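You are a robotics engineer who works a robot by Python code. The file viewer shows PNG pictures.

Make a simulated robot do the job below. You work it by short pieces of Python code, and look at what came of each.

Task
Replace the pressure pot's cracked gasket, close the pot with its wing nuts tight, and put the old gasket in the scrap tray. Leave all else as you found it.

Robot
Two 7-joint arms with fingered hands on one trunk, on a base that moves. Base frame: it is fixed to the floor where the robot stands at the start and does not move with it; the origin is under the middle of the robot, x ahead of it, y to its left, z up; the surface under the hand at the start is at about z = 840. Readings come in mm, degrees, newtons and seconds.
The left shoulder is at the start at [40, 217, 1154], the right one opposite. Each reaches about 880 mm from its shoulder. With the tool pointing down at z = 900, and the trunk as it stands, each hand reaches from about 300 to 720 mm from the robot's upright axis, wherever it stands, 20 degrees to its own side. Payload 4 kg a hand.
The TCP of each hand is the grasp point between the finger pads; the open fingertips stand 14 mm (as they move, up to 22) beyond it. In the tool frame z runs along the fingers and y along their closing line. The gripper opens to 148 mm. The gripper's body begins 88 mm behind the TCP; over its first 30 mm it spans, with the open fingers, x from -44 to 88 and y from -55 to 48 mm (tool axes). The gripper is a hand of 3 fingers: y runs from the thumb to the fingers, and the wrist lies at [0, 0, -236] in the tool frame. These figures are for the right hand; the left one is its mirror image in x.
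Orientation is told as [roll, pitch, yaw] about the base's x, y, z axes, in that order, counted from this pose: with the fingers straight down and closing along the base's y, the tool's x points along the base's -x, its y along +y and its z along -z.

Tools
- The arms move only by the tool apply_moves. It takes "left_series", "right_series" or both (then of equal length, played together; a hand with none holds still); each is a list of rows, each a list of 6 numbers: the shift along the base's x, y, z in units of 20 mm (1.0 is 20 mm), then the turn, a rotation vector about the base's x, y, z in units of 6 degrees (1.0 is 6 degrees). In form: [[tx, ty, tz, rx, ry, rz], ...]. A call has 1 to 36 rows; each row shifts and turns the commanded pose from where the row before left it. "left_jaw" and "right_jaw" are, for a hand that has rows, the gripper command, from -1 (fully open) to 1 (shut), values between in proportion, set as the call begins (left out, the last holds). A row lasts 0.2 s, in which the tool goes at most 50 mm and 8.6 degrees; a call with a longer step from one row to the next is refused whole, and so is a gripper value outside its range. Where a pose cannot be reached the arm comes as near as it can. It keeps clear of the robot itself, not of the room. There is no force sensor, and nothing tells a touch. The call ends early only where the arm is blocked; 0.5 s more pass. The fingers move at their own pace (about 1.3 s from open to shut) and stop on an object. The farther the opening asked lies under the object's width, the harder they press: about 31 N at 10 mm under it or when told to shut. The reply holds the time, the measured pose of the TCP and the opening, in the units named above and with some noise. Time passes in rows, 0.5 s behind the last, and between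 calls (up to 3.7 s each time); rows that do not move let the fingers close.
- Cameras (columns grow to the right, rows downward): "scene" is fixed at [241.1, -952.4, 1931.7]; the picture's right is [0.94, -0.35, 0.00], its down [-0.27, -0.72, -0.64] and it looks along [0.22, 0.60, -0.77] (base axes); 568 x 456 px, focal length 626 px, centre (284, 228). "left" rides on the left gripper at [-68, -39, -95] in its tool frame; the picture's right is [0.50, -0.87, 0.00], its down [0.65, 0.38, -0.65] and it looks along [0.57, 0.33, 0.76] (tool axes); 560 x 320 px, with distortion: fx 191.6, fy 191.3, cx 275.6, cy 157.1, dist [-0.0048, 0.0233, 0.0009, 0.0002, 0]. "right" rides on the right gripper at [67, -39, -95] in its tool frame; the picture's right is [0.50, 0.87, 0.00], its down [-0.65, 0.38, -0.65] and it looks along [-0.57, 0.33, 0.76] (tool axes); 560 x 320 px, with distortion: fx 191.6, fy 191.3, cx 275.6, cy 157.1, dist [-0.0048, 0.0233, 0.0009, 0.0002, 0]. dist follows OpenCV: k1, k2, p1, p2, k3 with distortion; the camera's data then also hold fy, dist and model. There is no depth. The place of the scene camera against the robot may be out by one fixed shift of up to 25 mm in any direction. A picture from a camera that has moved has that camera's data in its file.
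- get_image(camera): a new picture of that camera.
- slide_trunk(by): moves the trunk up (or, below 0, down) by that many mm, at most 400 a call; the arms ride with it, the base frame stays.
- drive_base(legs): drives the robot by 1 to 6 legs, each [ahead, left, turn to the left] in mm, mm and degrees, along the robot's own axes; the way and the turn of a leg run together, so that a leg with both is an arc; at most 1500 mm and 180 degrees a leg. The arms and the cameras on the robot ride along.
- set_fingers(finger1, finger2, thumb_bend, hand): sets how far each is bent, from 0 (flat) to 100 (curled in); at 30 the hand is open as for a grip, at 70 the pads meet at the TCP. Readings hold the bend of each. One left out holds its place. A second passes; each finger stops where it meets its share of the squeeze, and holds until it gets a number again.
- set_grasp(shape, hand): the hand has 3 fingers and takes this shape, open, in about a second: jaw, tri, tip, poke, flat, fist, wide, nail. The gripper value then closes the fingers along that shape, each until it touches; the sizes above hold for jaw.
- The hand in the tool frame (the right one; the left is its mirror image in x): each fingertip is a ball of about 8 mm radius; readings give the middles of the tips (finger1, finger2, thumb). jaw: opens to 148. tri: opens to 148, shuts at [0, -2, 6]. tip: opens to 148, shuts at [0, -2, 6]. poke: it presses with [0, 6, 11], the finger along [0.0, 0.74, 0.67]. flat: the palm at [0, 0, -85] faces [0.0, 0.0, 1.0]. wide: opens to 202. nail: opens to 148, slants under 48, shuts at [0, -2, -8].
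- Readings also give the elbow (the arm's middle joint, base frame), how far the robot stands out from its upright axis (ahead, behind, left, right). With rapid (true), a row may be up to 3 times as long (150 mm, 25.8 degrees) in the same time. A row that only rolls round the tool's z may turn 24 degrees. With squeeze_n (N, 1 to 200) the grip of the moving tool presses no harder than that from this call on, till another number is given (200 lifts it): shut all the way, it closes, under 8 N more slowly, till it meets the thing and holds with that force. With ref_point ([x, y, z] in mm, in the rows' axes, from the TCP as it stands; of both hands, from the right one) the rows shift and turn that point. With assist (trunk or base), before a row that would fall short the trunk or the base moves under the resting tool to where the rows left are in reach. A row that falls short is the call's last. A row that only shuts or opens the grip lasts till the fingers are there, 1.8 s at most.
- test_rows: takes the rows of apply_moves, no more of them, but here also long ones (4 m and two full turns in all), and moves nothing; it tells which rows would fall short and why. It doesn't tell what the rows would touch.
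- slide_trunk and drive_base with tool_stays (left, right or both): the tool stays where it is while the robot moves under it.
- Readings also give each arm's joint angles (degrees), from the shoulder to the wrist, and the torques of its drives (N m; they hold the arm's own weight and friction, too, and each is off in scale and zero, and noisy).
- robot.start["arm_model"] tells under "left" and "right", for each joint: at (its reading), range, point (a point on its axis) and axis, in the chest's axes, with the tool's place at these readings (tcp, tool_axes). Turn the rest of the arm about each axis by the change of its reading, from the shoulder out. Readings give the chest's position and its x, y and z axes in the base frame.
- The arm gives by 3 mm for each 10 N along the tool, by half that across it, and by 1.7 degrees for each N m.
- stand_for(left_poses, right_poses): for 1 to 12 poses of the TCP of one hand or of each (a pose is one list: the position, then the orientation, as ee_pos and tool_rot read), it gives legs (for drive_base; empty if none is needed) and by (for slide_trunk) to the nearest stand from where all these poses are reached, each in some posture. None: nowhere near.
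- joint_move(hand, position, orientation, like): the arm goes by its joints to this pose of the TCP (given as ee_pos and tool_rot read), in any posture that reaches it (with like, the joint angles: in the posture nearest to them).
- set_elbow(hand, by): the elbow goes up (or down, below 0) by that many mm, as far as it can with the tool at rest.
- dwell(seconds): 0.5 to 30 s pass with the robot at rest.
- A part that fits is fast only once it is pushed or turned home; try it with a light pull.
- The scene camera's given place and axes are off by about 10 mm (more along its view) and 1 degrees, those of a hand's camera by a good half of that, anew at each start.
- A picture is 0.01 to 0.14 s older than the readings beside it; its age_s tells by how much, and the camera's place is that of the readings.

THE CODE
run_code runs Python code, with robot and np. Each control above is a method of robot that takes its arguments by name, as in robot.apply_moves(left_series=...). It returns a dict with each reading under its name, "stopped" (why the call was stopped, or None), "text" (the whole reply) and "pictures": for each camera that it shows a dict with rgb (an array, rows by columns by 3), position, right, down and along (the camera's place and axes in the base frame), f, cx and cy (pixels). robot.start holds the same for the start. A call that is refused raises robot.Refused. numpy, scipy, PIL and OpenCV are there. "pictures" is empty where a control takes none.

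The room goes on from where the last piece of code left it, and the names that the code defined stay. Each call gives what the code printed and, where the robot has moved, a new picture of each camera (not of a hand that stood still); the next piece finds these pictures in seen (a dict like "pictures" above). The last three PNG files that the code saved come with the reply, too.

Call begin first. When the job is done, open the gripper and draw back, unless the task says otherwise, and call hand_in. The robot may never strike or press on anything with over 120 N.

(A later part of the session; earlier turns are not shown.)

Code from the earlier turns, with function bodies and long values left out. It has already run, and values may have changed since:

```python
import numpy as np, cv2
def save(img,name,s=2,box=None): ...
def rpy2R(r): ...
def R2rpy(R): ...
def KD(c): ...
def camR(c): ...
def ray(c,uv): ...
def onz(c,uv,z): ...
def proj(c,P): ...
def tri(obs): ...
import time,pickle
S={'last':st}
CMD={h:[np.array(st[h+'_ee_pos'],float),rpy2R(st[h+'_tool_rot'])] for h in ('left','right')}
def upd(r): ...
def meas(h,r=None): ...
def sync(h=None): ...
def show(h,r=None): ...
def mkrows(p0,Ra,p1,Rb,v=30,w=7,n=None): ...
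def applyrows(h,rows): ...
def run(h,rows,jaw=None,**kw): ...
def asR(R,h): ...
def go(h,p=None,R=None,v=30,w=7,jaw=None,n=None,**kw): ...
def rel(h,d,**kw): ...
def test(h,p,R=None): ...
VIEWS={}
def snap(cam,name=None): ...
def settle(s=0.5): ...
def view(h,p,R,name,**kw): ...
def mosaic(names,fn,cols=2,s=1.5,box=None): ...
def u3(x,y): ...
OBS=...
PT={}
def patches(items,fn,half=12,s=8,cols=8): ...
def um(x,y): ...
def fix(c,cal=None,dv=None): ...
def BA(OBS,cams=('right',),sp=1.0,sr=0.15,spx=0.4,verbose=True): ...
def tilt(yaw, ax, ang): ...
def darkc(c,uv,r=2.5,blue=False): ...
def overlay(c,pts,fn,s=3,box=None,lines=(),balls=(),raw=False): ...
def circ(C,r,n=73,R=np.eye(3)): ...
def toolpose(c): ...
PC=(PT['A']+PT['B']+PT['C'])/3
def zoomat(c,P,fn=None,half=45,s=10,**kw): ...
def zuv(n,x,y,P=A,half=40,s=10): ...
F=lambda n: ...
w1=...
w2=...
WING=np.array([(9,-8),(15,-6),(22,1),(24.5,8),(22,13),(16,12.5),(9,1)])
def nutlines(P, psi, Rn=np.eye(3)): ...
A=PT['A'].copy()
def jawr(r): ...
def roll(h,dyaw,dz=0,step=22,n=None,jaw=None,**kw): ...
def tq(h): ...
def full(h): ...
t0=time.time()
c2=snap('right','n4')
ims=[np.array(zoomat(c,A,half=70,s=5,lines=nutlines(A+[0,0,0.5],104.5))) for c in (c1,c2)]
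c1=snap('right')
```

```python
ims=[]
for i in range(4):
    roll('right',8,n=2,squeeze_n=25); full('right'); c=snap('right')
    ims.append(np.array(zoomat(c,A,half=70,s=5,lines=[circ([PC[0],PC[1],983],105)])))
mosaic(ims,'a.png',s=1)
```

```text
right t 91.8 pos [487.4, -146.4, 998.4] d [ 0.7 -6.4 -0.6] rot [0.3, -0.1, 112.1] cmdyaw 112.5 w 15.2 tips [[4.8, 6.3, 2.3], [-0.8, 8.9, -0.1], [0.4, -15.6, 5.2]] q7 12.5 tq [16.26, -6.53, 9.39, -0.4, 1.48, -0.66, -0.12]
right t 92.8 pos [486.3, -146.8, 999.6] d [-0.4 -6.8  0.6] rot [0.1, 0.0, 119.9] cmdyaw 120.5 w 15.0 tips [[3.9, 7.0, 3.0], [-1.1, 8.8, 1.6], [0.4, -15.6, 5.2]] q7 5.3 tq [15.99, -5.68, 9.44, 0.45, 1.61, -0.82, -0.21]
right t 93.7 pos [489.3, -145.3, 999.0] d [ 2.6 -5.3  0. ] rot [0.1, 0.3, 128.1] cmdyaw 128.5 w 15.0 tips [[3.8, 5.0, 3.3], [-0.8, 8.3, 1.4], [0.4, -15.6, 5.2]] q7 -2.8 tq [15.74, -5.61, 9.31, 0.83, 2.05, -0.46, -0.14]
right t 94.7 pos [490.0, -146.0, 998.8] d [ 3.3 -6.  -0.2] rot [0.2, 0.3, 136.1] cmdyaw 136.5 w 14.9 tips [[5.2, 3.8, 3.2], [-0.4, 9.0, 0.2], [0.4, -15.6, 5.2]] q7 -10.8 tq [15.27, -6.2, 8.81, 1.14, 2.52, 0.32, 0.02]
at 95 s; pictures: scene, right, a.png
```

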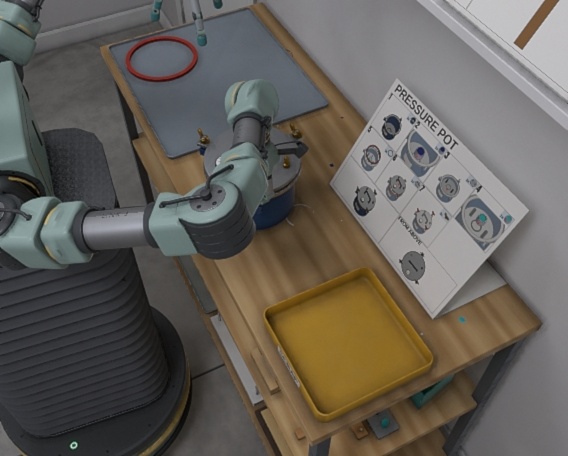

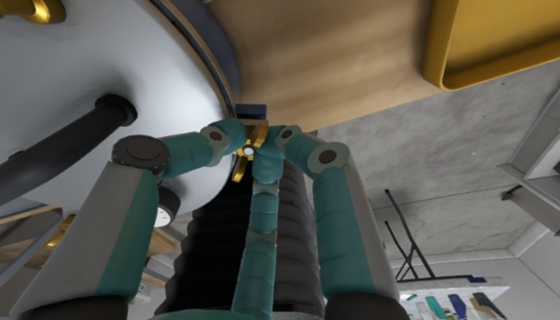

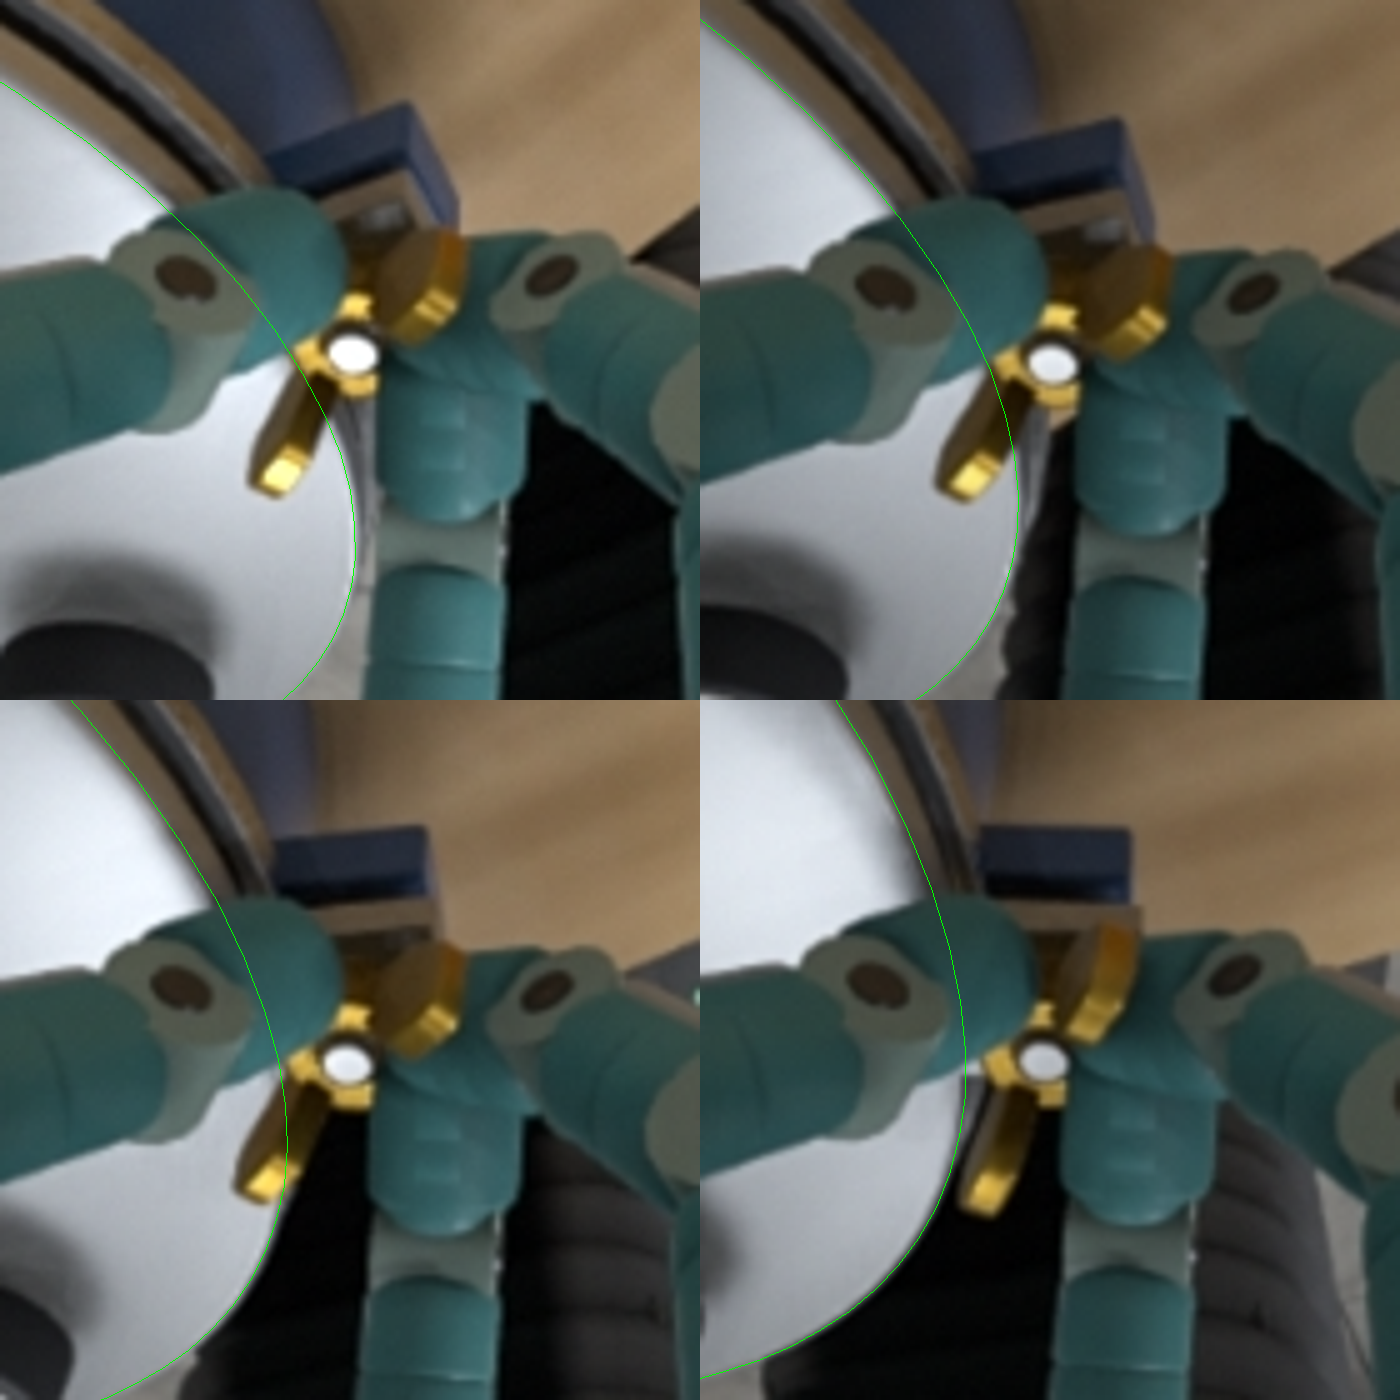

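```python
go('right',jaw=jawr(36),n=1); settle(); full('right'); c1=snap('right')
go('right',jaw=jawr(17),n=1,squeeze_n=15); settle(); full('right'); c2=snap('right')
roll('right',40,n=5); full('right'); c3=snap('right')
roll('right',48,n=4); full('right'); c4=snap('right')
ims=[np.array(zoomat(c,A,half=70,s=5,lines=[circ([PC[0],PC[1],983],105)]+nutlines(A+[0,0,0.5],R2rpy(c['tR'])[2]))) for c in (c1,c2,c3,c4)]
mosaic(ims,'a.png',s=1)
```

```text
right t 97.1 pos [486.0, -141.4, 999.2] d [-0.7 -1.4  0.2] rot [0.2, 0.0, 136.3] cmdyaw 136.5 w 56.4 tips [[31.0, 18.0, 5.3], [-30.2, 18.2, 6.4], [-0.5, -36.4, 6.2]] q7 -10.7 tq [15.22, -1.23, 6.87, -1.67, 0.21, 0.15, 0.13]
right t 99.3 pos [485.8, -140.8, 999.6] d [-0.9 -0.8  0.6] rot [0.2, 0.1, 136.3] cmdyaw 136.5 w 20.2 tips [[12.4, 6.9, 3.6], [-11.3, 7.7, 4.2], [-0.1, -16.8, 5.5]] q7 -10.6 tq [15.37, -1.38, 6.45, -1.25, 0.66, 0.65, 0.1]
right t 101.0 pos [486.1, -140.6, 999.9] d [-0.6 -0.6  0.9] rot [0.1, -0.2, 176.4] cmdyaw 176.5 w 19.9 tips [[13.5, 7.2, 4.9], [-12.3, 6.8, 4.0], [-0.1, -16.8, 5.5]] q7 -50.0 tq [15.15, -2.13, 6.25, -1.7, 0.38, 0.2, 0.06]
right t 102.5 pos [486.3, -140.8, 998.8] d [-0.4 -0.8 -0.2] rot [0.2, 0.2, -135.1] cmdyaw -135.5 w 19.9 tips [[13.2, 8.7, 4.0], [-11.4, 6.7, 3.0], [1.3, -16.2, 4.7]] q7 -97.6 tq [14.32, -2.32, 6.83, -1.02, 0.87, 0.14, 0.05]
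at 103 s; pictures: scene, right, a.png
```

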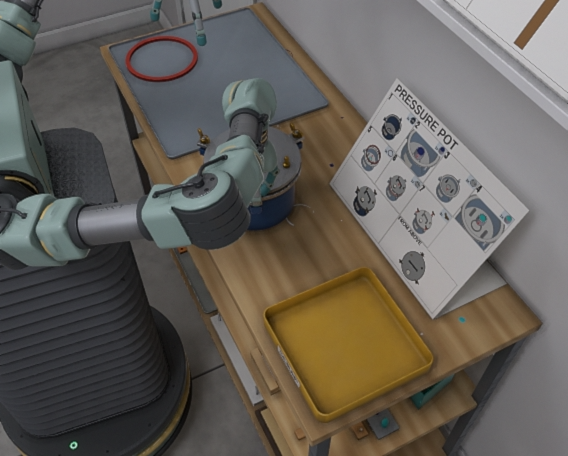

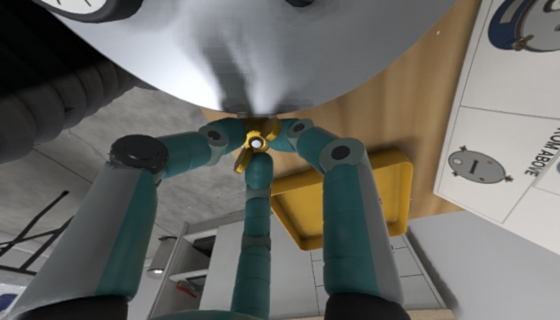

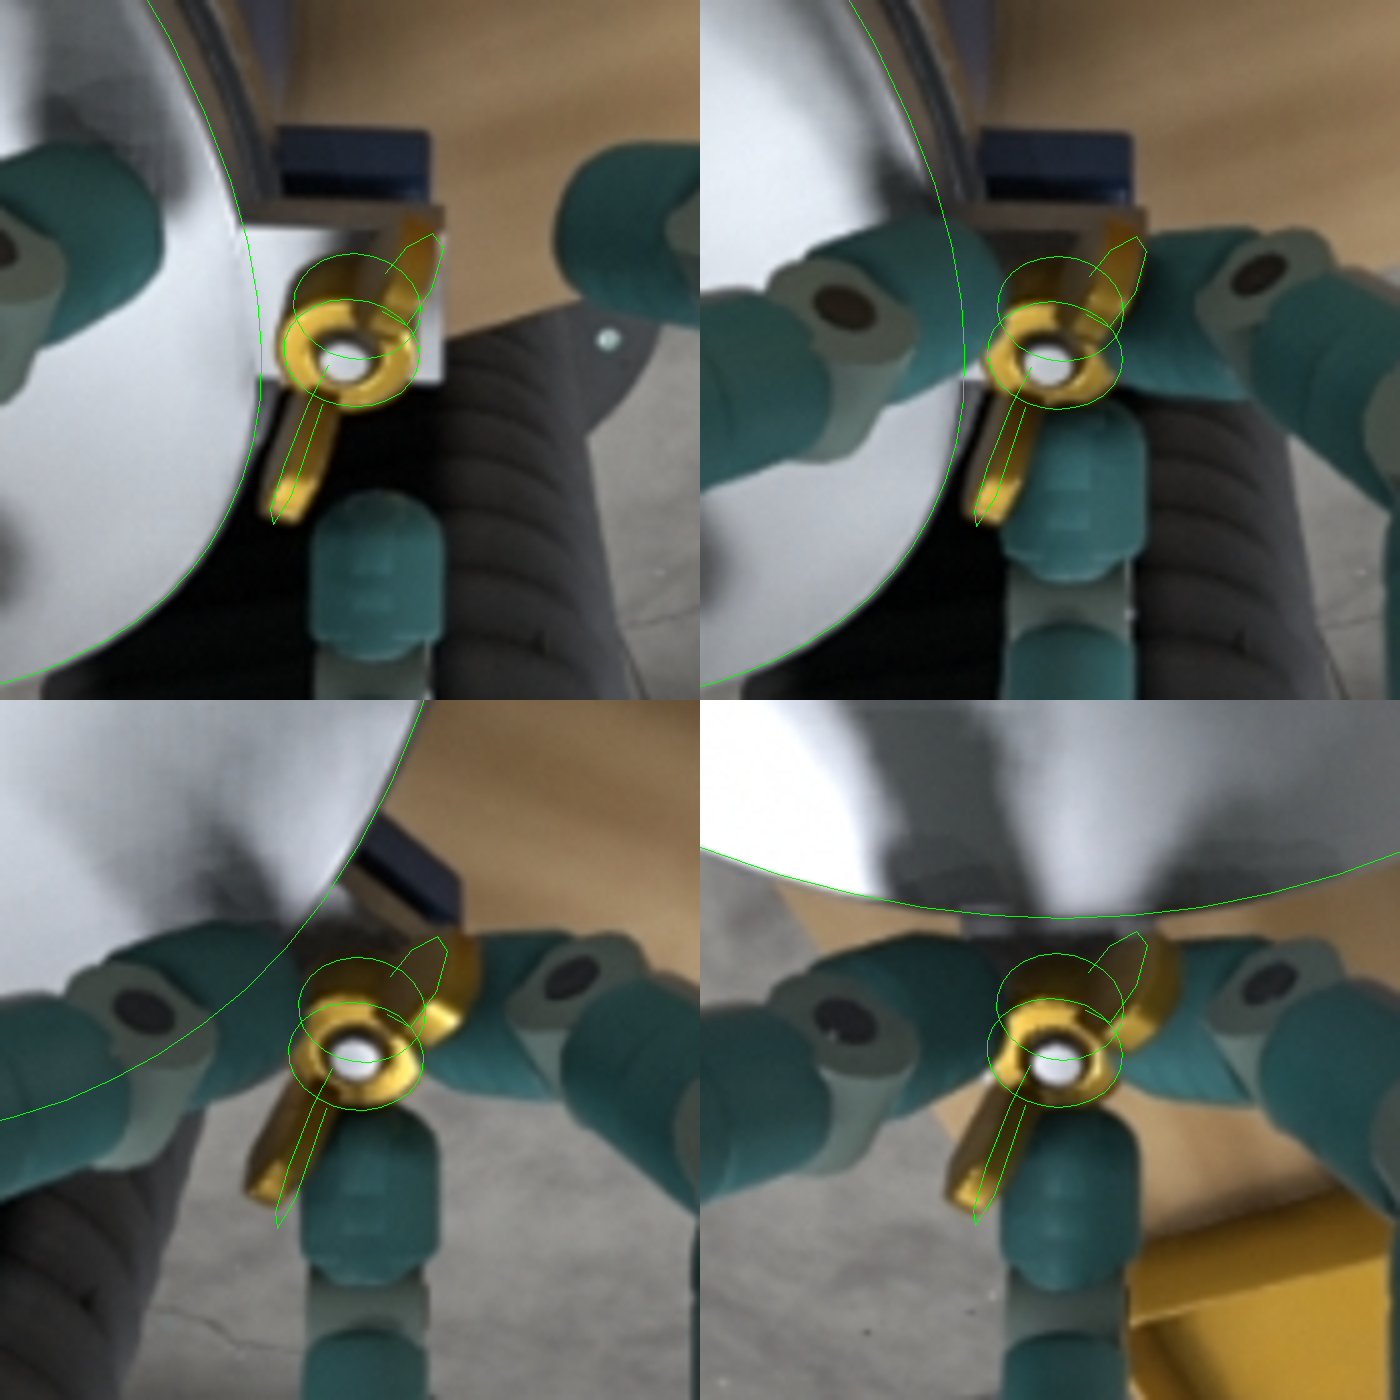

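```python
def yawof(h): return R2rpy(CMD[h][1])[2]
def brief(h,lab=''):
    r=S['last']; T=np.array(r[h+'_fingertips'])
    print(lab,'t',r['t'],'d',np.array(r[h+'_ee_pos'])-CMD[h][0],'z %.1f'%CMD[h][0][2],'yaw %.1f'%yawof(h),'w',r[h+'_grip_width'],'tips',T.ravel(),'q7',r[h+'_joint angles'][6],'tq',r[h+'_joint torques'])
LOG=[]
def ostroke(h,back=-190,fwd=190,dz=0,rg=17,ro=36,pic=True):
    go(h,jaw=jawr(ro),n=1)
    r=roll(h,back)
    if dz: rel(h,[0,0,dz],n=1)
    c0=snap(h) if pic else None
    if r['stopped']: return c0,None
    go(h,jaw=jawr(rg),n=1); brief(h,'grip')
    roll(h,fwd,step=19); brief(h,'end ')
    return c0,snap(h)
cs=[]
for i in range(2): cs+=ostroke('right')
go('right',jaw=jawr(36),n=1); roll('right',-190); cs.append(snap('right'))
ims=[np.array(zoomat(c,A,half=50,s=5.5,lines=nutlines(A+[0,0,0.5],R2rpy(c['tR'])[2]))) for c in cs]
mosaic(ims,'a.png',s=1,cols=3)
```

```text
grip t 107.6 d [-0.9  0.1  0.1] z 999.0 yaw 34.5 w 24.1 tips [ 11.2   7.5   2.3 -12.9  10.2   2.5  -0.5 -14.1   3.2] q7 88.0 tq [16.04, -0.23, 6.54, -1.97, -0.21, 0.15, 0.07]
end  t 110.4 d [1.6 0.3 1.4] z 999.0 yaw -135.5 w 22.6 tips [ 10.9   5.4   3.2 -12.7   8.2   4.4   0.3 -15.6   4.1] q7 -97.6 tq [13.89, -1.96, 4.93, -0.87, 0.83, 1.01, 0.06]
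grip t 115.9 d [-0.7 -0.9  1.1] z 999.0 yaw 34.5 w 26.4 tips [ 10.2   7.3   1.1 -11.6  10.6   3.2  -0.6 -14.3   2.5] q7 88.0 tq [15.49, -0.26, 5.99, -1.93, -0.35, 0.17, 0.12]
end  t 118.7 d [ 0.2 -0.1  1.7] z 999.0 yaw -135.5 w 23.9 tips [ 12.5   6.4   2.3  -9.9   9.4   2.7   0.2 -15.1   3.1] q7 -97.5 tq [14.13, -0.56, 4.69, -1.03, 0.58, 0.91, 0.07]
at 123 s; pictures: scene, right, a.png
```

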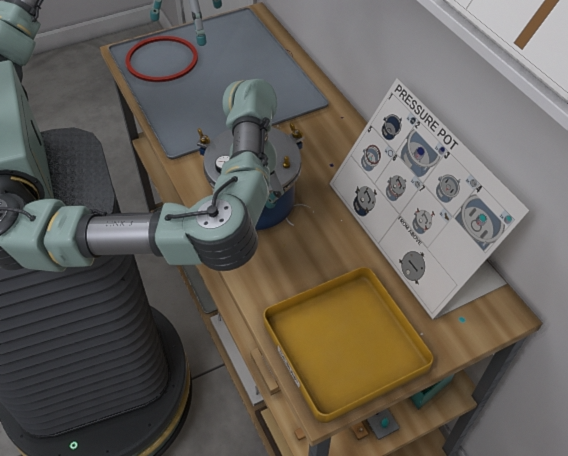

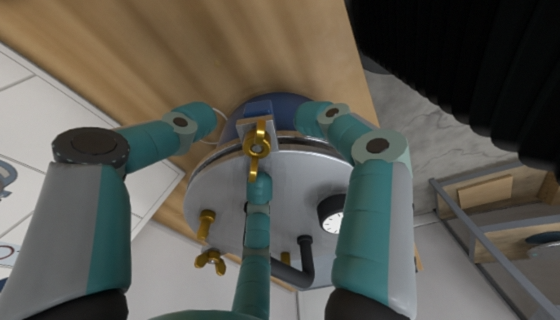

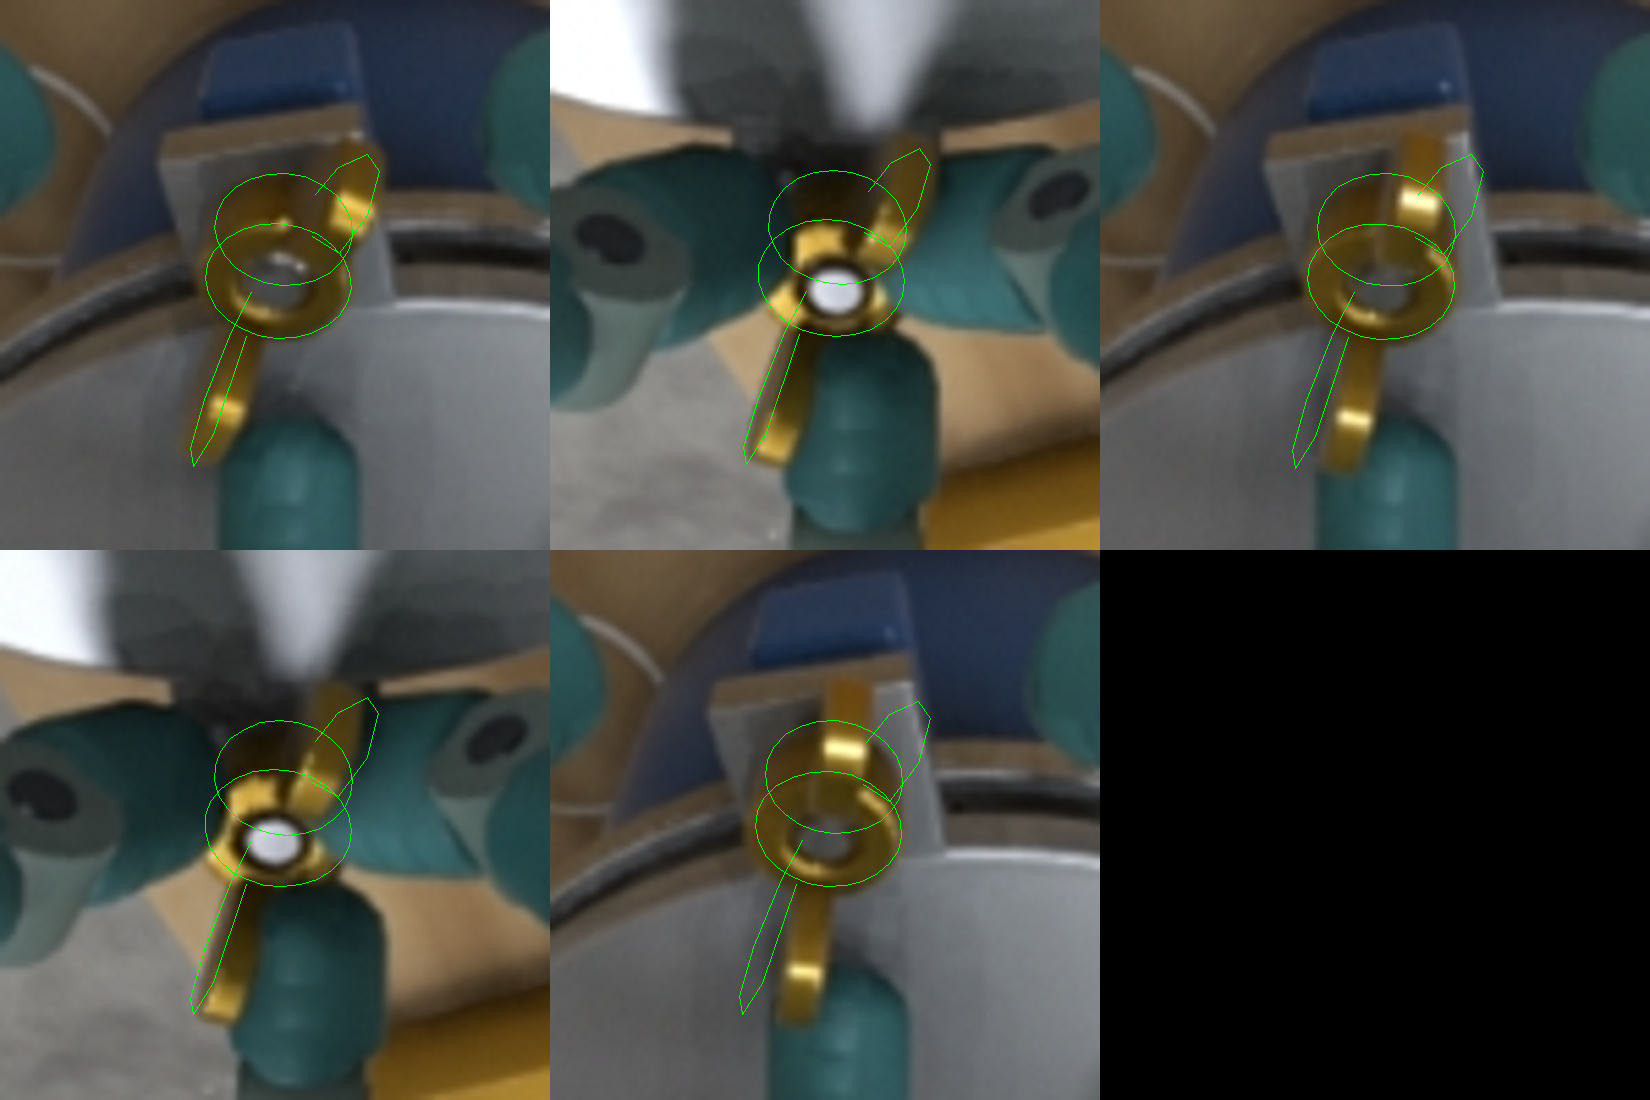

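```python
from scipy.optimize import minimize
def goldp(rgb):
    a=cv2.GaussianBlur(rgb.astype(np.float32),(0,0),0.5); r,g,b=a[...,0],a[...,1],a[...,2]
    sat=(r-b)/(r+6)
    g1=np.clip((sat-0.52)/0.14,0,1)
    g2=np.clip((np.minimum(r,g)-170)/30,0,1)*np.clip(((r-b)-55)/20,0,1)
    return np.maximum(g1,g2)
NS=dict(r=9.3,h=11.,t=2.5,W=WING.astype(float).copy())
def nutparts(P,psi,ns=None,Rn=np.eye(3)):
    ns=ns or NS
    d=np.array([np.cos(np.radians(psi)),np.sin(np.radians(psi)),0]); z=np.array([0,0,1.]); nn=np.cross(z,d)
    parts=[np.vstack([circ([0,0,0],ns['r'],17),circ([0,0,-ns['h']],ns['r'],17)])]
    for s in (1,-1):
        w=s*ns['W'][:,:1]*d+ns['W'][:,1:]*z; parts.append(np.vstack([w+nn*ns['t'],w-nn*ns['t']]))
    return [np.array(P)+q@Rn.T for q in parts]
def sil(cf,parts,box,ss=4):
    m=np.zeros(((box[3]-box[1])*ss,(box[2]-box[0])*ss),np.uint8)
    for q in parts:
        uv=((proj(cf,q)-box[:2]+.5)*ss-.5)
        hull=cv2.convexHull((uv*16).astype(np.int32)); cv2.fillConvexPoly(m,hull,255,cv2.LINE_AA,4)
    return cv2.GaussianBlur(cv2.resize(m,(box[2]-box[0],box[3]-box[1]),interpolation=cv2.INTER_AREA).astype(np.float32)/255,(0,0),0.7)
def prep(c,P,half=48):
    cf=fix(c); u,v=proj(cf,P)[0]
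    box=np.array([max(0,int(u-half)),max(0,int(v-half)),min(560,int(u+half)),min(320,int(v+half))])
    rgb=c['rgb'][box[1]:box[3],box[0]:box[2]]; g=goldp(rgb)
    a=rgb.astype(float); teal=((a[...,1]-a[...,0])>8)&((a[...,1]-a[...,2])>-10)
    wt=1-cv2.dilate(teal.astype(np.uint8),np.ones((3,3),np.uint8)).astype(float)
    return cf,box,g,wt
def cost(pr,parts,P):
    cf,box,g,wt=pr; m=sil(cf,parts,box)
    hole=sil(cf,[circ(P,5.5,13)],box)
    return float((((m-g)**2)*wt*(1-hole)).sum())
names=['n1','n2','n3','n4','r5','r4','c3','t2','t3','t1']
prs=[prep(VIEWS[n],A,42) for n in names]
def unp(x): return dict(r=x[0],h=x[1],t=x[2],W=x[3:17].reshape(7,2))
x=np.r_[9.3,11,2.5,WING.ravel(),0.,104.5]; off=np.zeros((len(names),2))
def pc(i,ns,z,psi,o):
    cf=prs[i][0]; P=A+[0,0,z]+o[0]*cf['right']+o[1]*cf['down']; return cost(prs[i],nutparts(P,psi,ns),P)+2*o@o
for it in range(2):
    for i in range(len(names)): off[i]=minimize(lambda o:pc(i,unp(x),x[17],x[18],o),off[i],method='Powell',options=dict(xtol=.1,ftol=1e-3)).x
    x=minimize(lambda x:sum(pc(i,unp(x),x[17],x[18],off[i]) for i in range(len(names)))+0.5*((x[3:17]-WING.ravel())**2).sum(),x,method='Powell',options=dict(xtol=.1,ftol=2e-3,maxiter=3)).x
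print(x,off); NS=unp(x)
def dbg(pr,parts,s=4,c=None):
    cf,box,g,wt=pr; base=cf['rgb'][box[1]:box[3],box[0]:box[2]]
    im=cv2.resize(base,None,fx=s,fy=s,interpolation=cv2.INTER_CUBIC).copy()
    m=cv2.resize(sil(cf,parts,box),None,fx=s,fy=s,interpolation=cv2.INTER_CUBIC)
    cn,_=cv2.findContours((m>.5).astype(np.uint8),cv2.RETR_LIST,cv2.CHAIN_APPROX_NONE); cv2.drawContours(im,cn,-1,(0,255,0),1)
    out=np.zeros((96*s,96*s,3),np.uint8); out[:im.shape[0],:im.shape[1]]=im[:96*s,:96*s]; return out
mosaic([dbg(prs[i],nutparts(A+[0,0,x[17]]+off[i][0]*prs[i][0]['right']+off[i][1]*prs[i][0]['down'],x[18])) for i in range(len(names))],'a.png',cols=5,s=1)
```

```text
[  7.7  10.3   0.8   8.5  -7.9  15.5  -5.9  22.6   0.5  22.8   7.6  20.   11.5  14.3  11.6   6.8   2.5  -0.  104.5] [[-0.1  0.3]
 [ 1.  -0.3]
 [-0.  -0.1]
 [ 0.   0.4]
 [-1.1  0.7]
 [-0.3 -0.3]
 [-0.9 -0.2]
 [ 0.6 -1.1]
 [-0.9  0.4]
 [-0.4 -1.2]]
at 123 s; pictures: a.png
```

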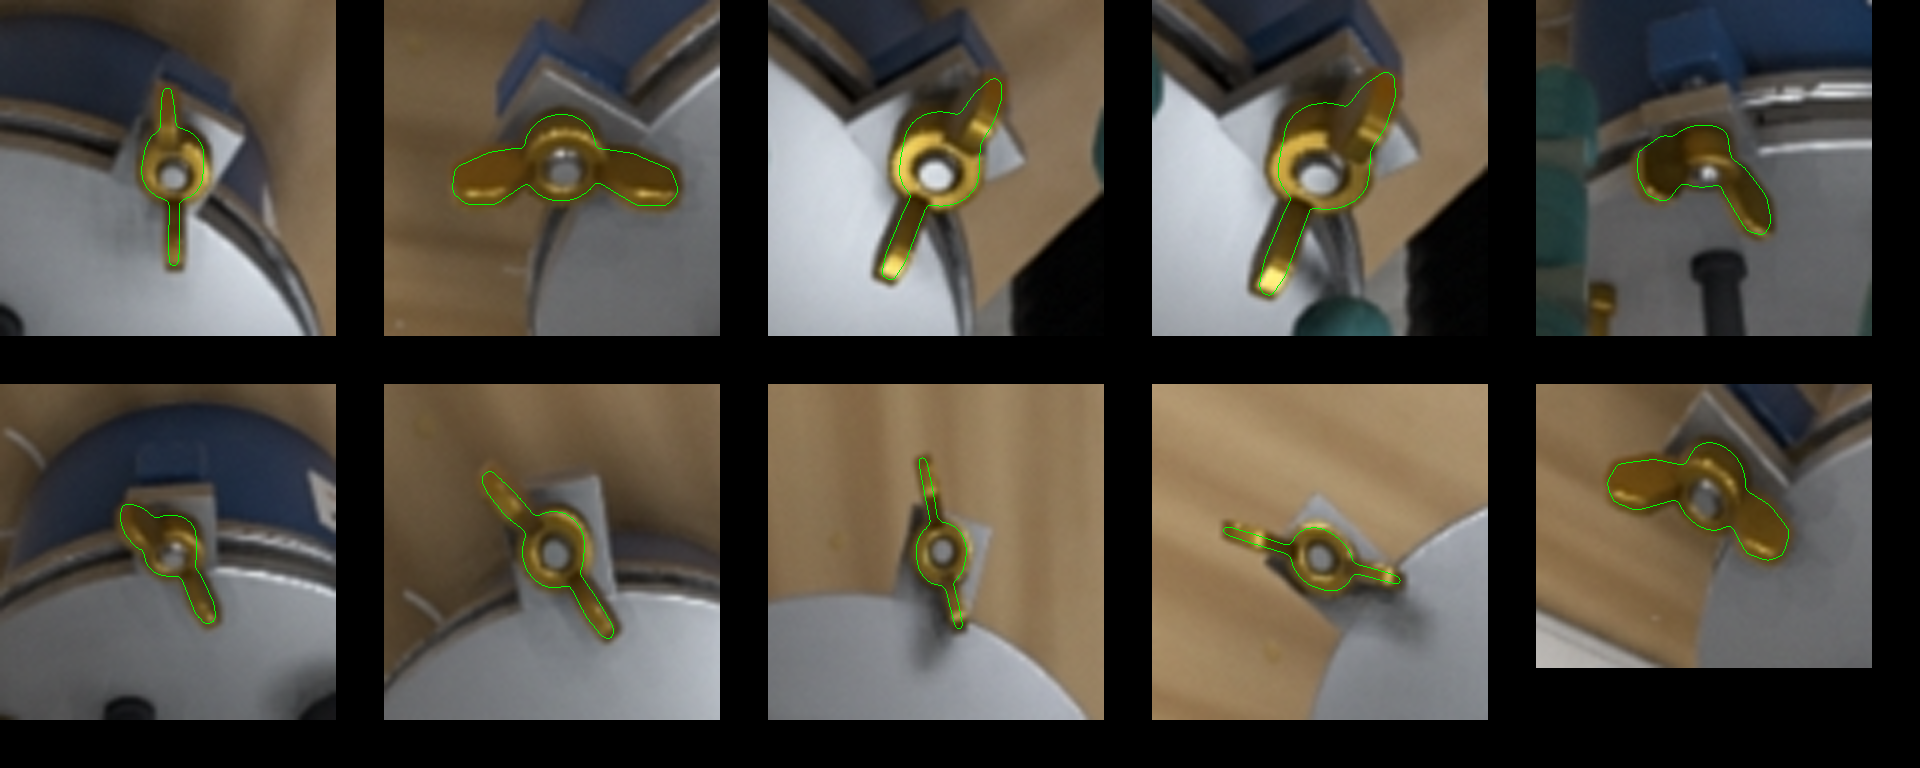

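```python
def track(c,P,z0,psi0,rng=40):
    pr=prep(c,P+[0,0,z0]); rt=np.array(pr[0]['right'])
    f=lambda x:cost(pr,nutparts(P+[0,0,x[0]]+x[2]*rt,x[1]),P+[0,0,x[0]]+x[2]*rt)+x[2]**2
    best=min(((f([z0+dz,psi0+a,0]),z0+dz,psi0+a) for a in np.arange(-rng,rng+1,8) for dz in (-2,0,2)))
    s=minimize(f,[best[1],best[2],0],method='Nelder-Mead',options=dict(xatol=.05,fatol=.05,initial_simplex=np.array([best[1],best[2],0])+np.vstack([np.zeros(3),np.diag([1.5,5,1])])))
    return s.x,s.fun,dbg(pr,nutparts(P+[0,0,s.x[0]]+s.x[2]*rt,s.x[1]))
for c in (VIEWS['n4'],cs[0],cs[2],cs[4]): print(track(c,A,0,R2rpy(c['tR'])[2])[:2])
NUT={k:dict(P=np.array([*PT[k][:2],994.]),turn=0.,psi=104.5,z=0.) for k in 'ABC'}
x,f,_=track(cs[4],A,1,50); NUT['A'].update(psi=x[1],z=x[0],turn=x[1]+180*3-104.5); print(NUT['A'])
def wrap(a,m=180): return (a+m/2)%m-m/2
YAW={'right':34.5}
def yawto(h,y,**kw):
    d=y-YAW[h]; 
    if abs(d)<1e-6: return S['last']
    r=roll(h,d,**kw); YAW[h]=y
    if r['stopped']: YAW[h]=y+wrap(yawof(h)-y,360)
    return r
def unscrew(h,k,n,y0=30,zoff=5.5,rg=17,ro=36,pitch=1.5):
    N=NUT[k]; ims=[]
    for i in range(n):
        # hand is open over the nut; line up with the wings
        y=y0+wrap(N['psi']-y0); yawto(h,y)
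        go(h,N['P']+[0,0,zoff+N['z']],n=1,jaw=jawr(rg)); go(h,n=1); brief(h,'grip')
        amt=y0+185-y
        r=yawto(h,y0+185,step=19); brief(h,'end ')
        if r['stopped']: break
        go(h,jaw=jawr(ro),n=1); r=yawto(h,y0+5)
        if r['stopped']: break
        c=snap(h); x,f,im=track(c,N['P'],N['z']+pitch*amt/360,y0+5); ims.append(im)
        N['turn']+=amt+wrap(x[1]-(N['psi']+amt)); N['psi']=x[1]; N['z']=x[0]
        print('   nut',k,'turns %.2f z %.1f psi %.0f lat %.1f cost %.0f'%(N['turn']/360,x[0],x[1],x[2],f)); LOG.append((k,N['turn'],x[0]))
        if f>250 or N['z']>8: break
    if ims: mosaic(ims,'a.png',cols=4,s=1)
unscrew('right','A',4)
```

```text
(array([  0.8, 104.7,   0. ]), np.float64(97.42833013614094))
(array([ 1.1, 36.6,  0. ]), np.float64(105.69564276123685))
(array([ 1.7, 49. ,  0.1]), np.float64(89.85730006039158))
(array([ 2.4, 53. , -0.5]), np.float64(84.96065439346454))
{'P': array([ 486.7, -140. ,  994. ]), 'turn': np.float64(488.49855612664817), 'psi': np.float64(52.99855612664816), 'z': np.float64(2.4205976014436823)}
grip t 125.2 d [-0.  -1.7  0.2] z 1001.9 yaw 53.0 w 19.6 tips [  9.9   7.7   3.6 -13.3   9.    5.1  -0.7 -14.5   4.8] q7 70.4 tq [15.38, -0.75, 6.25, -1.62, 0.03, 0.3, 0.09]
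end  t 127.7 d [ 1.1 -1.2  0.1] z 1001.9 yaw -145.0 w 21.0 tips [ 13.3   8.3   4.  -11.9   6.8   4.2  -0.1 -14.4   3.7] q7 -88.3 tq [14.82, -1.78, 6.3, -1.91, 0.42, 0.13, 0.05]
   nut A turns 1.79 z 1.3 psi 31 lat -0.6 cost 102
grip t 133.6 d [-0.4 -0.  -0.2] z 1000.8 yaw 30.7 w 24.1 tips [ 10.3   7.7   1.9 -13.3   8.4   4.    0.1 -12.9   2.2] q7 92.0 tq [15.79, -0.57, 6.41, -1.54, -0.04, 0.45, 0.14]
end  t 136.3 d [ 0.6 -0.5  1.9] z 1000.8 yaw -145.0 w 23.3 tips [ 11.6   7.1   2.7 -12.2   6.5   4.2   0.2 -15.7   3.6] q7 -88.6 tq [14.64, -1.73, 5.56, -0.9, 0.99, 0.93, 0.05]
   nut A turns 2.31 z 3.5 psi 35 lat -0.3 cost 103
grip t 142.1 d [ 0.3 -0.7  0.5] z 1003.0 yaw 34.9 w 19.9 tips [ 10.    9.    4.1 -12.8   9.2   3.8  -0.1 -13.1   3.8] q7 87.9 tq [15.92, -0.69, 6.23, -1.91, -0.1, 0.39, 0.08]
end  t 144.8 d [-1.2  0.2  1.8] z 1003.0 yaw -145.0 w 19.1 tips [ 15.2   9.2   5.3 -12.3   7.2   4.   -0.4 -15.    5.1] q7 -88.5 tq [14.25, -2.51, 5.33, -1.43, 0.56, 0.38, 0.06]
   nut A turns 2.79 z 4.6 psi 29 lat 0.1 cost 89
grip t 151.1 d [-1.1  0.1  1.8] z 1004.1 yaw 29.4 w 21.9 tips [ 8.6  7.7  1.7 -9.9  7.   2.3  0.3 -9.8  2.1] q7 93.0 tq [14.76, 0.39, 5.23, -1.86, -0.35, 0.51, 0.11]
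end  t 153.8 d [ 1.7 -1.1  2.4] z 1004.1 yaw -145.0 w 21.9 tips [  8.8   6.3   3.1  -9.1   6.8   1.9   0.3 -11.2   2.3] q7 -88.4 tq [13.07, -1.34, 4.35, -0.48, 0.77, 0.81, 0.06]
   nut A turns 3.32 z 3.4 psi 41 lat 0.1 cost 99
at 157 s; pictures: scene, right, a.png
```

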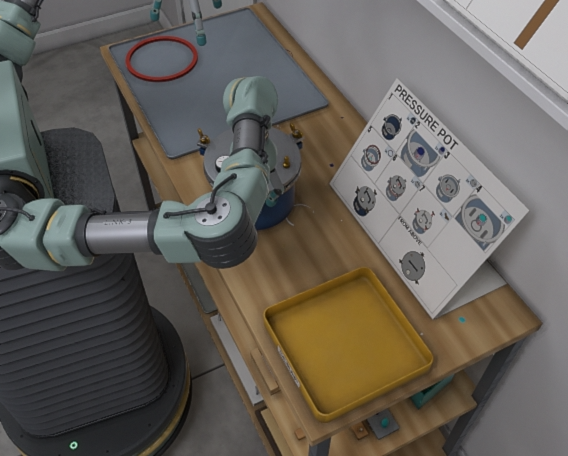

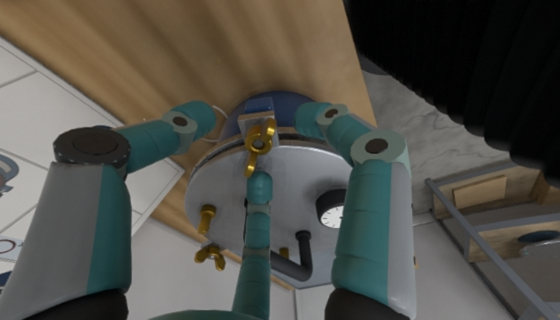

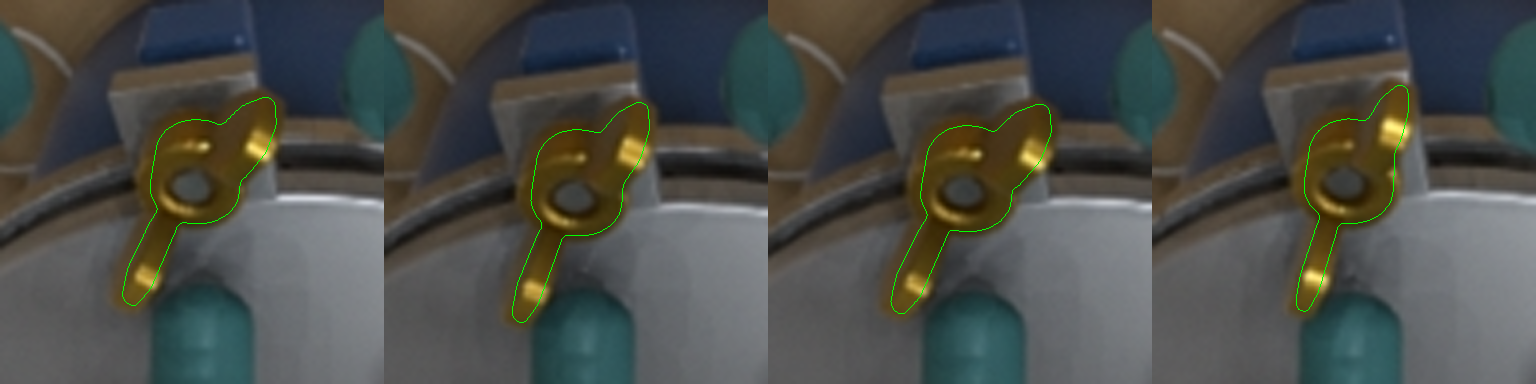

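```python
def unscrew(h,k,n,y0=30,zoff=1.5,rg=18,ro=36,pitch=1.25,sq=8,maxturn=7,verbose=True):
    N=NUT[k]; ims=[]
    for i in range(n):
        rise=pitch*N['turn']/360
        y=y0+wrap(N['psi']-y0); yawto(h,y)
        p=N['P'].copy(); p[2]=max(999,994+rise+zoff)
        go(h,p,n=1,jaw=jawr(ro)) if abs(p[2]-CMD[h][0][2])>1.5 else None
        go(h,p,n=1,jaw=jawr(rg),squeeze_n=sq); go(h,n=1)
        if verbose: brief(h,'grip')
        amt=y0+185-y
        r=yawto(h,y0+185,step=19); brief(h,'end ')
        if r['stopped']: break
        go(h,jaw=jawr(ro),n=1); r=yawto(h,y0+5)
        if r['stopped']: break
        c=snap(h); x,f,im=track(c,N['P'],rise+pitch*amt/360,y0+5); ims.append(im)
        N['turn']+=amt+wrap(x[1]-(N['psi']+amt)); N['psi']=x[1]; N['z']=x[0]
        print('   nut',k,'turns %.2f z %.1f psi %.0f lat %.1f cost %.0f'%(N['turn']/360,x[0],x[1],x[2],f)); LOG.append((k,N['turn'],x[0]))
        if f>220 or N['z']>10 or N['turn']/360>maxturn-0.25 or abs(x[2])>3: break
    if ims: mosaic(ims,'a.png',cols=4,s=1)
unscrew('right','A',4)
```

```text
grip t 161.3 d [-0.3 -0.8  1.5] z 999.7 yaw 40.6 w 20.2 tips [ 12.    8.3   3.9 -14.2   9.2   4.9   0.5 -16.2   5.4] q7 82.3 tq [15.85, -0.62, 6.25, -1.93, -0.16, 0.28, 0.1]
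end  t 164.0 d [-0.  -1.1  0.9] z 999.7 yaw -145.0 w 20.3 tips [ 14.3   8.5   5.1 -15.4   8.9   6.   -0.4 -17.1   5.6] q7 -87.8 tq [15.71, -2.32, 6.53, -1.93, 0.3, 0.19, 0.08]
   nut A turns 3.81 z 3.4 psi 35 lat 0.0 cost 114
grip t 169.7 d [-0.8 -0.4  1.2] z 1000.3 yaw 34.6 w 22.8 tips [ 12.6   7.    3.4 -12.    9.9   4.8  -0.2 -16.    4.2] q7 88.3 tq [15.77, 0.11, 6.44, -1.92, -0.2, 0.23, 0.15]
end  t 172.5 d [ 2.1 -0.9 -0.4] z 1000.3 yaw -145.0 w 21.1 tips [ 13.3   6.6   3.6 -12.4   8.    5.3  -0.2 -16.    4.2] q7 -88.6 tq [14.78, -1.4, 6.04, -0.72, 0.87, 0.75, 0.14]
   nut A turns 4.31 z 4.3 psi 37 lat 1.1 cost 113
grip t 180.0 d [-0.8  1.2  1.5] z 1000.9 yaw 36.5 w 22.2 tips [ 11.6   8.    3.4 -12.5   8.5   4.6   0.1 -15.6   5.1] q7 86.2 tq [15.67, -0.43, 6.54, -1.77, -0.15, 0.24, 0.12]
end  t 182.7 d [-0.  -1.5 -0.2] z 1000.9 yaw -145.0 w 20.9 tips [ 14.    8.    5.5 -13.    8.    5.1  -0.3 -17.    5.1] q7 -88.3 tq [15.12, -1.18, 5.68, -1.39, 0.47, 0.47, 0.09]
   nut A turns 4.80 z 3.3 psi 33 lat 1.3 cost 113
grip t 189.8 d [-1.5 -0.1 -0.5] z 1001.5 yaw 33.0 w 22.2 tips [ 12.1   7.7   3.2 -13.5   9.    5.   -0.6 -16.5   4.7] q7 89.5 tq [16.25, 0.16, 6.47, -2.02, -0.27, 0.39, 0.1]
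end  t 192.5 d [-0.4 -0.9 -0. ] z 1001.5 yaw -145.0 w 20.3 tips [ 13.8   8.5   5.6 -13.5   6.5   5.2  -0.1 -18.5   5.3] q7 -88.2 tq [15.69, -2.31, 6.56, -1.6, 0.42, 0.35, 0.09]
   nut A turns 5.30 z 4.4 psi 33 lat 1.0 cost 104
at 196 s; pictures: scene, right, a.png
```

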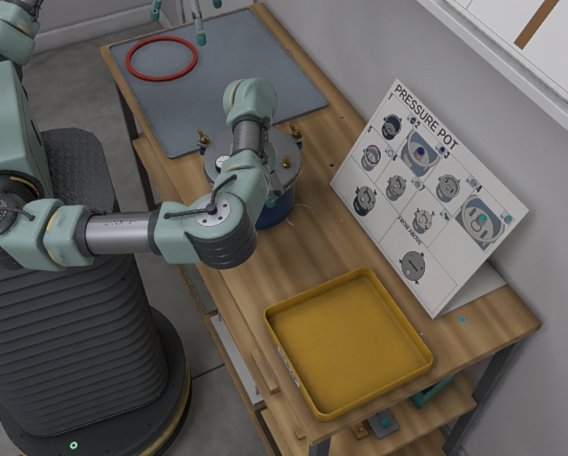

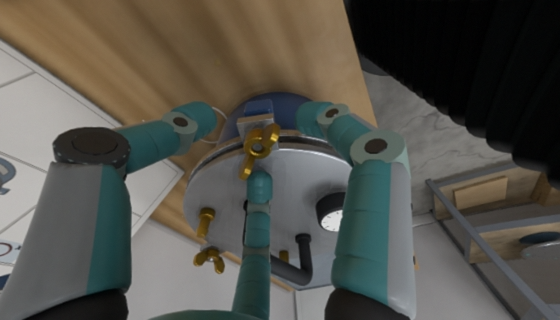

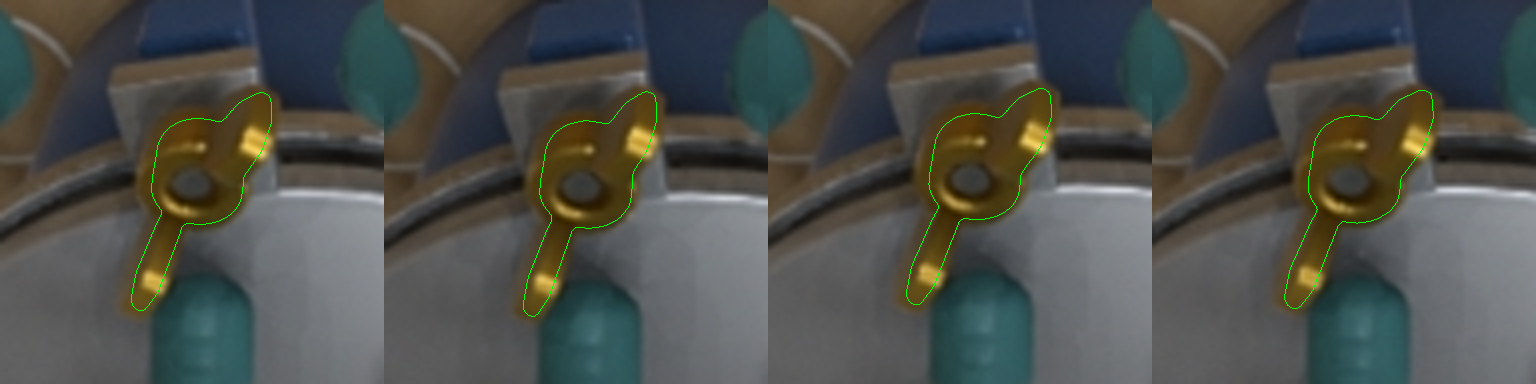

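```python
N=NUT['A']; yawto('right',N['psi'])
go('right',[A[0],A[1],1000],n=1,jaw=jawr(17),squeeze_n=8); go('right',n=2); brief('right','grip'); cs=[snap('right')]
for i in range(3):
    rel('right',[0,0,2.5],n=2); brief('right','up'); cs.append(snap('right'))
TC=lambda c:toolpose(c)[0]
mosaic([c['rgb'] for c in cs],'a.png',cols=2,s=6,box=(200,85,320,200))
```

```text
grip t 198.6 d [-1.  -0.5 -0.4] z 1000.0 yaw 33.3 w 21.3 tips [ 11.8   7.7   4.6 -13.7   9.1   5.4  -0.2 -14.4   4. ] q7 89.2 tq [15.97, -0.24, 6.69, -1.8, -0.14, 0.27, 0.12]
up t 199.7 d [-1.2 -0.3 -0.5] z 1002.5 yaw 33.3 w 21.4 tips [ 11.8   7.7   4.6 -13.5   7.7   4.6  -0.3 -16.2   4.7] q7 89.1 tq [16.59, -0.92, 7.01, -1.4, -0.01, 0.29, 0.15]
up t 200.8 d [-0.4 -0.8 -1.7] z 1005.0 yaw 33.3 w 20.0 tips [ 11.8   7.7   4.6 -13.5   7.7   4.6  -0.3 -16.2   4.7] q7 88.9 tq [16.37, 0.1, 6.87, -1.98, -0.25, 0.28, 0.12]
up t 201.6 d [-0.2 -0.6 -0.1] z 1007.5 yaw 33.3 w 20.2 tips [ 11.8   7.7   4.6 -13.5   7.7   4.6  -0.3 -16.2   4.7] q7 88.8 tq [16.48, -1.24, 6.96, -1.92, 0.11, 0.38, 0.09]
at 202 s; pictures: scene, right, a.png
```

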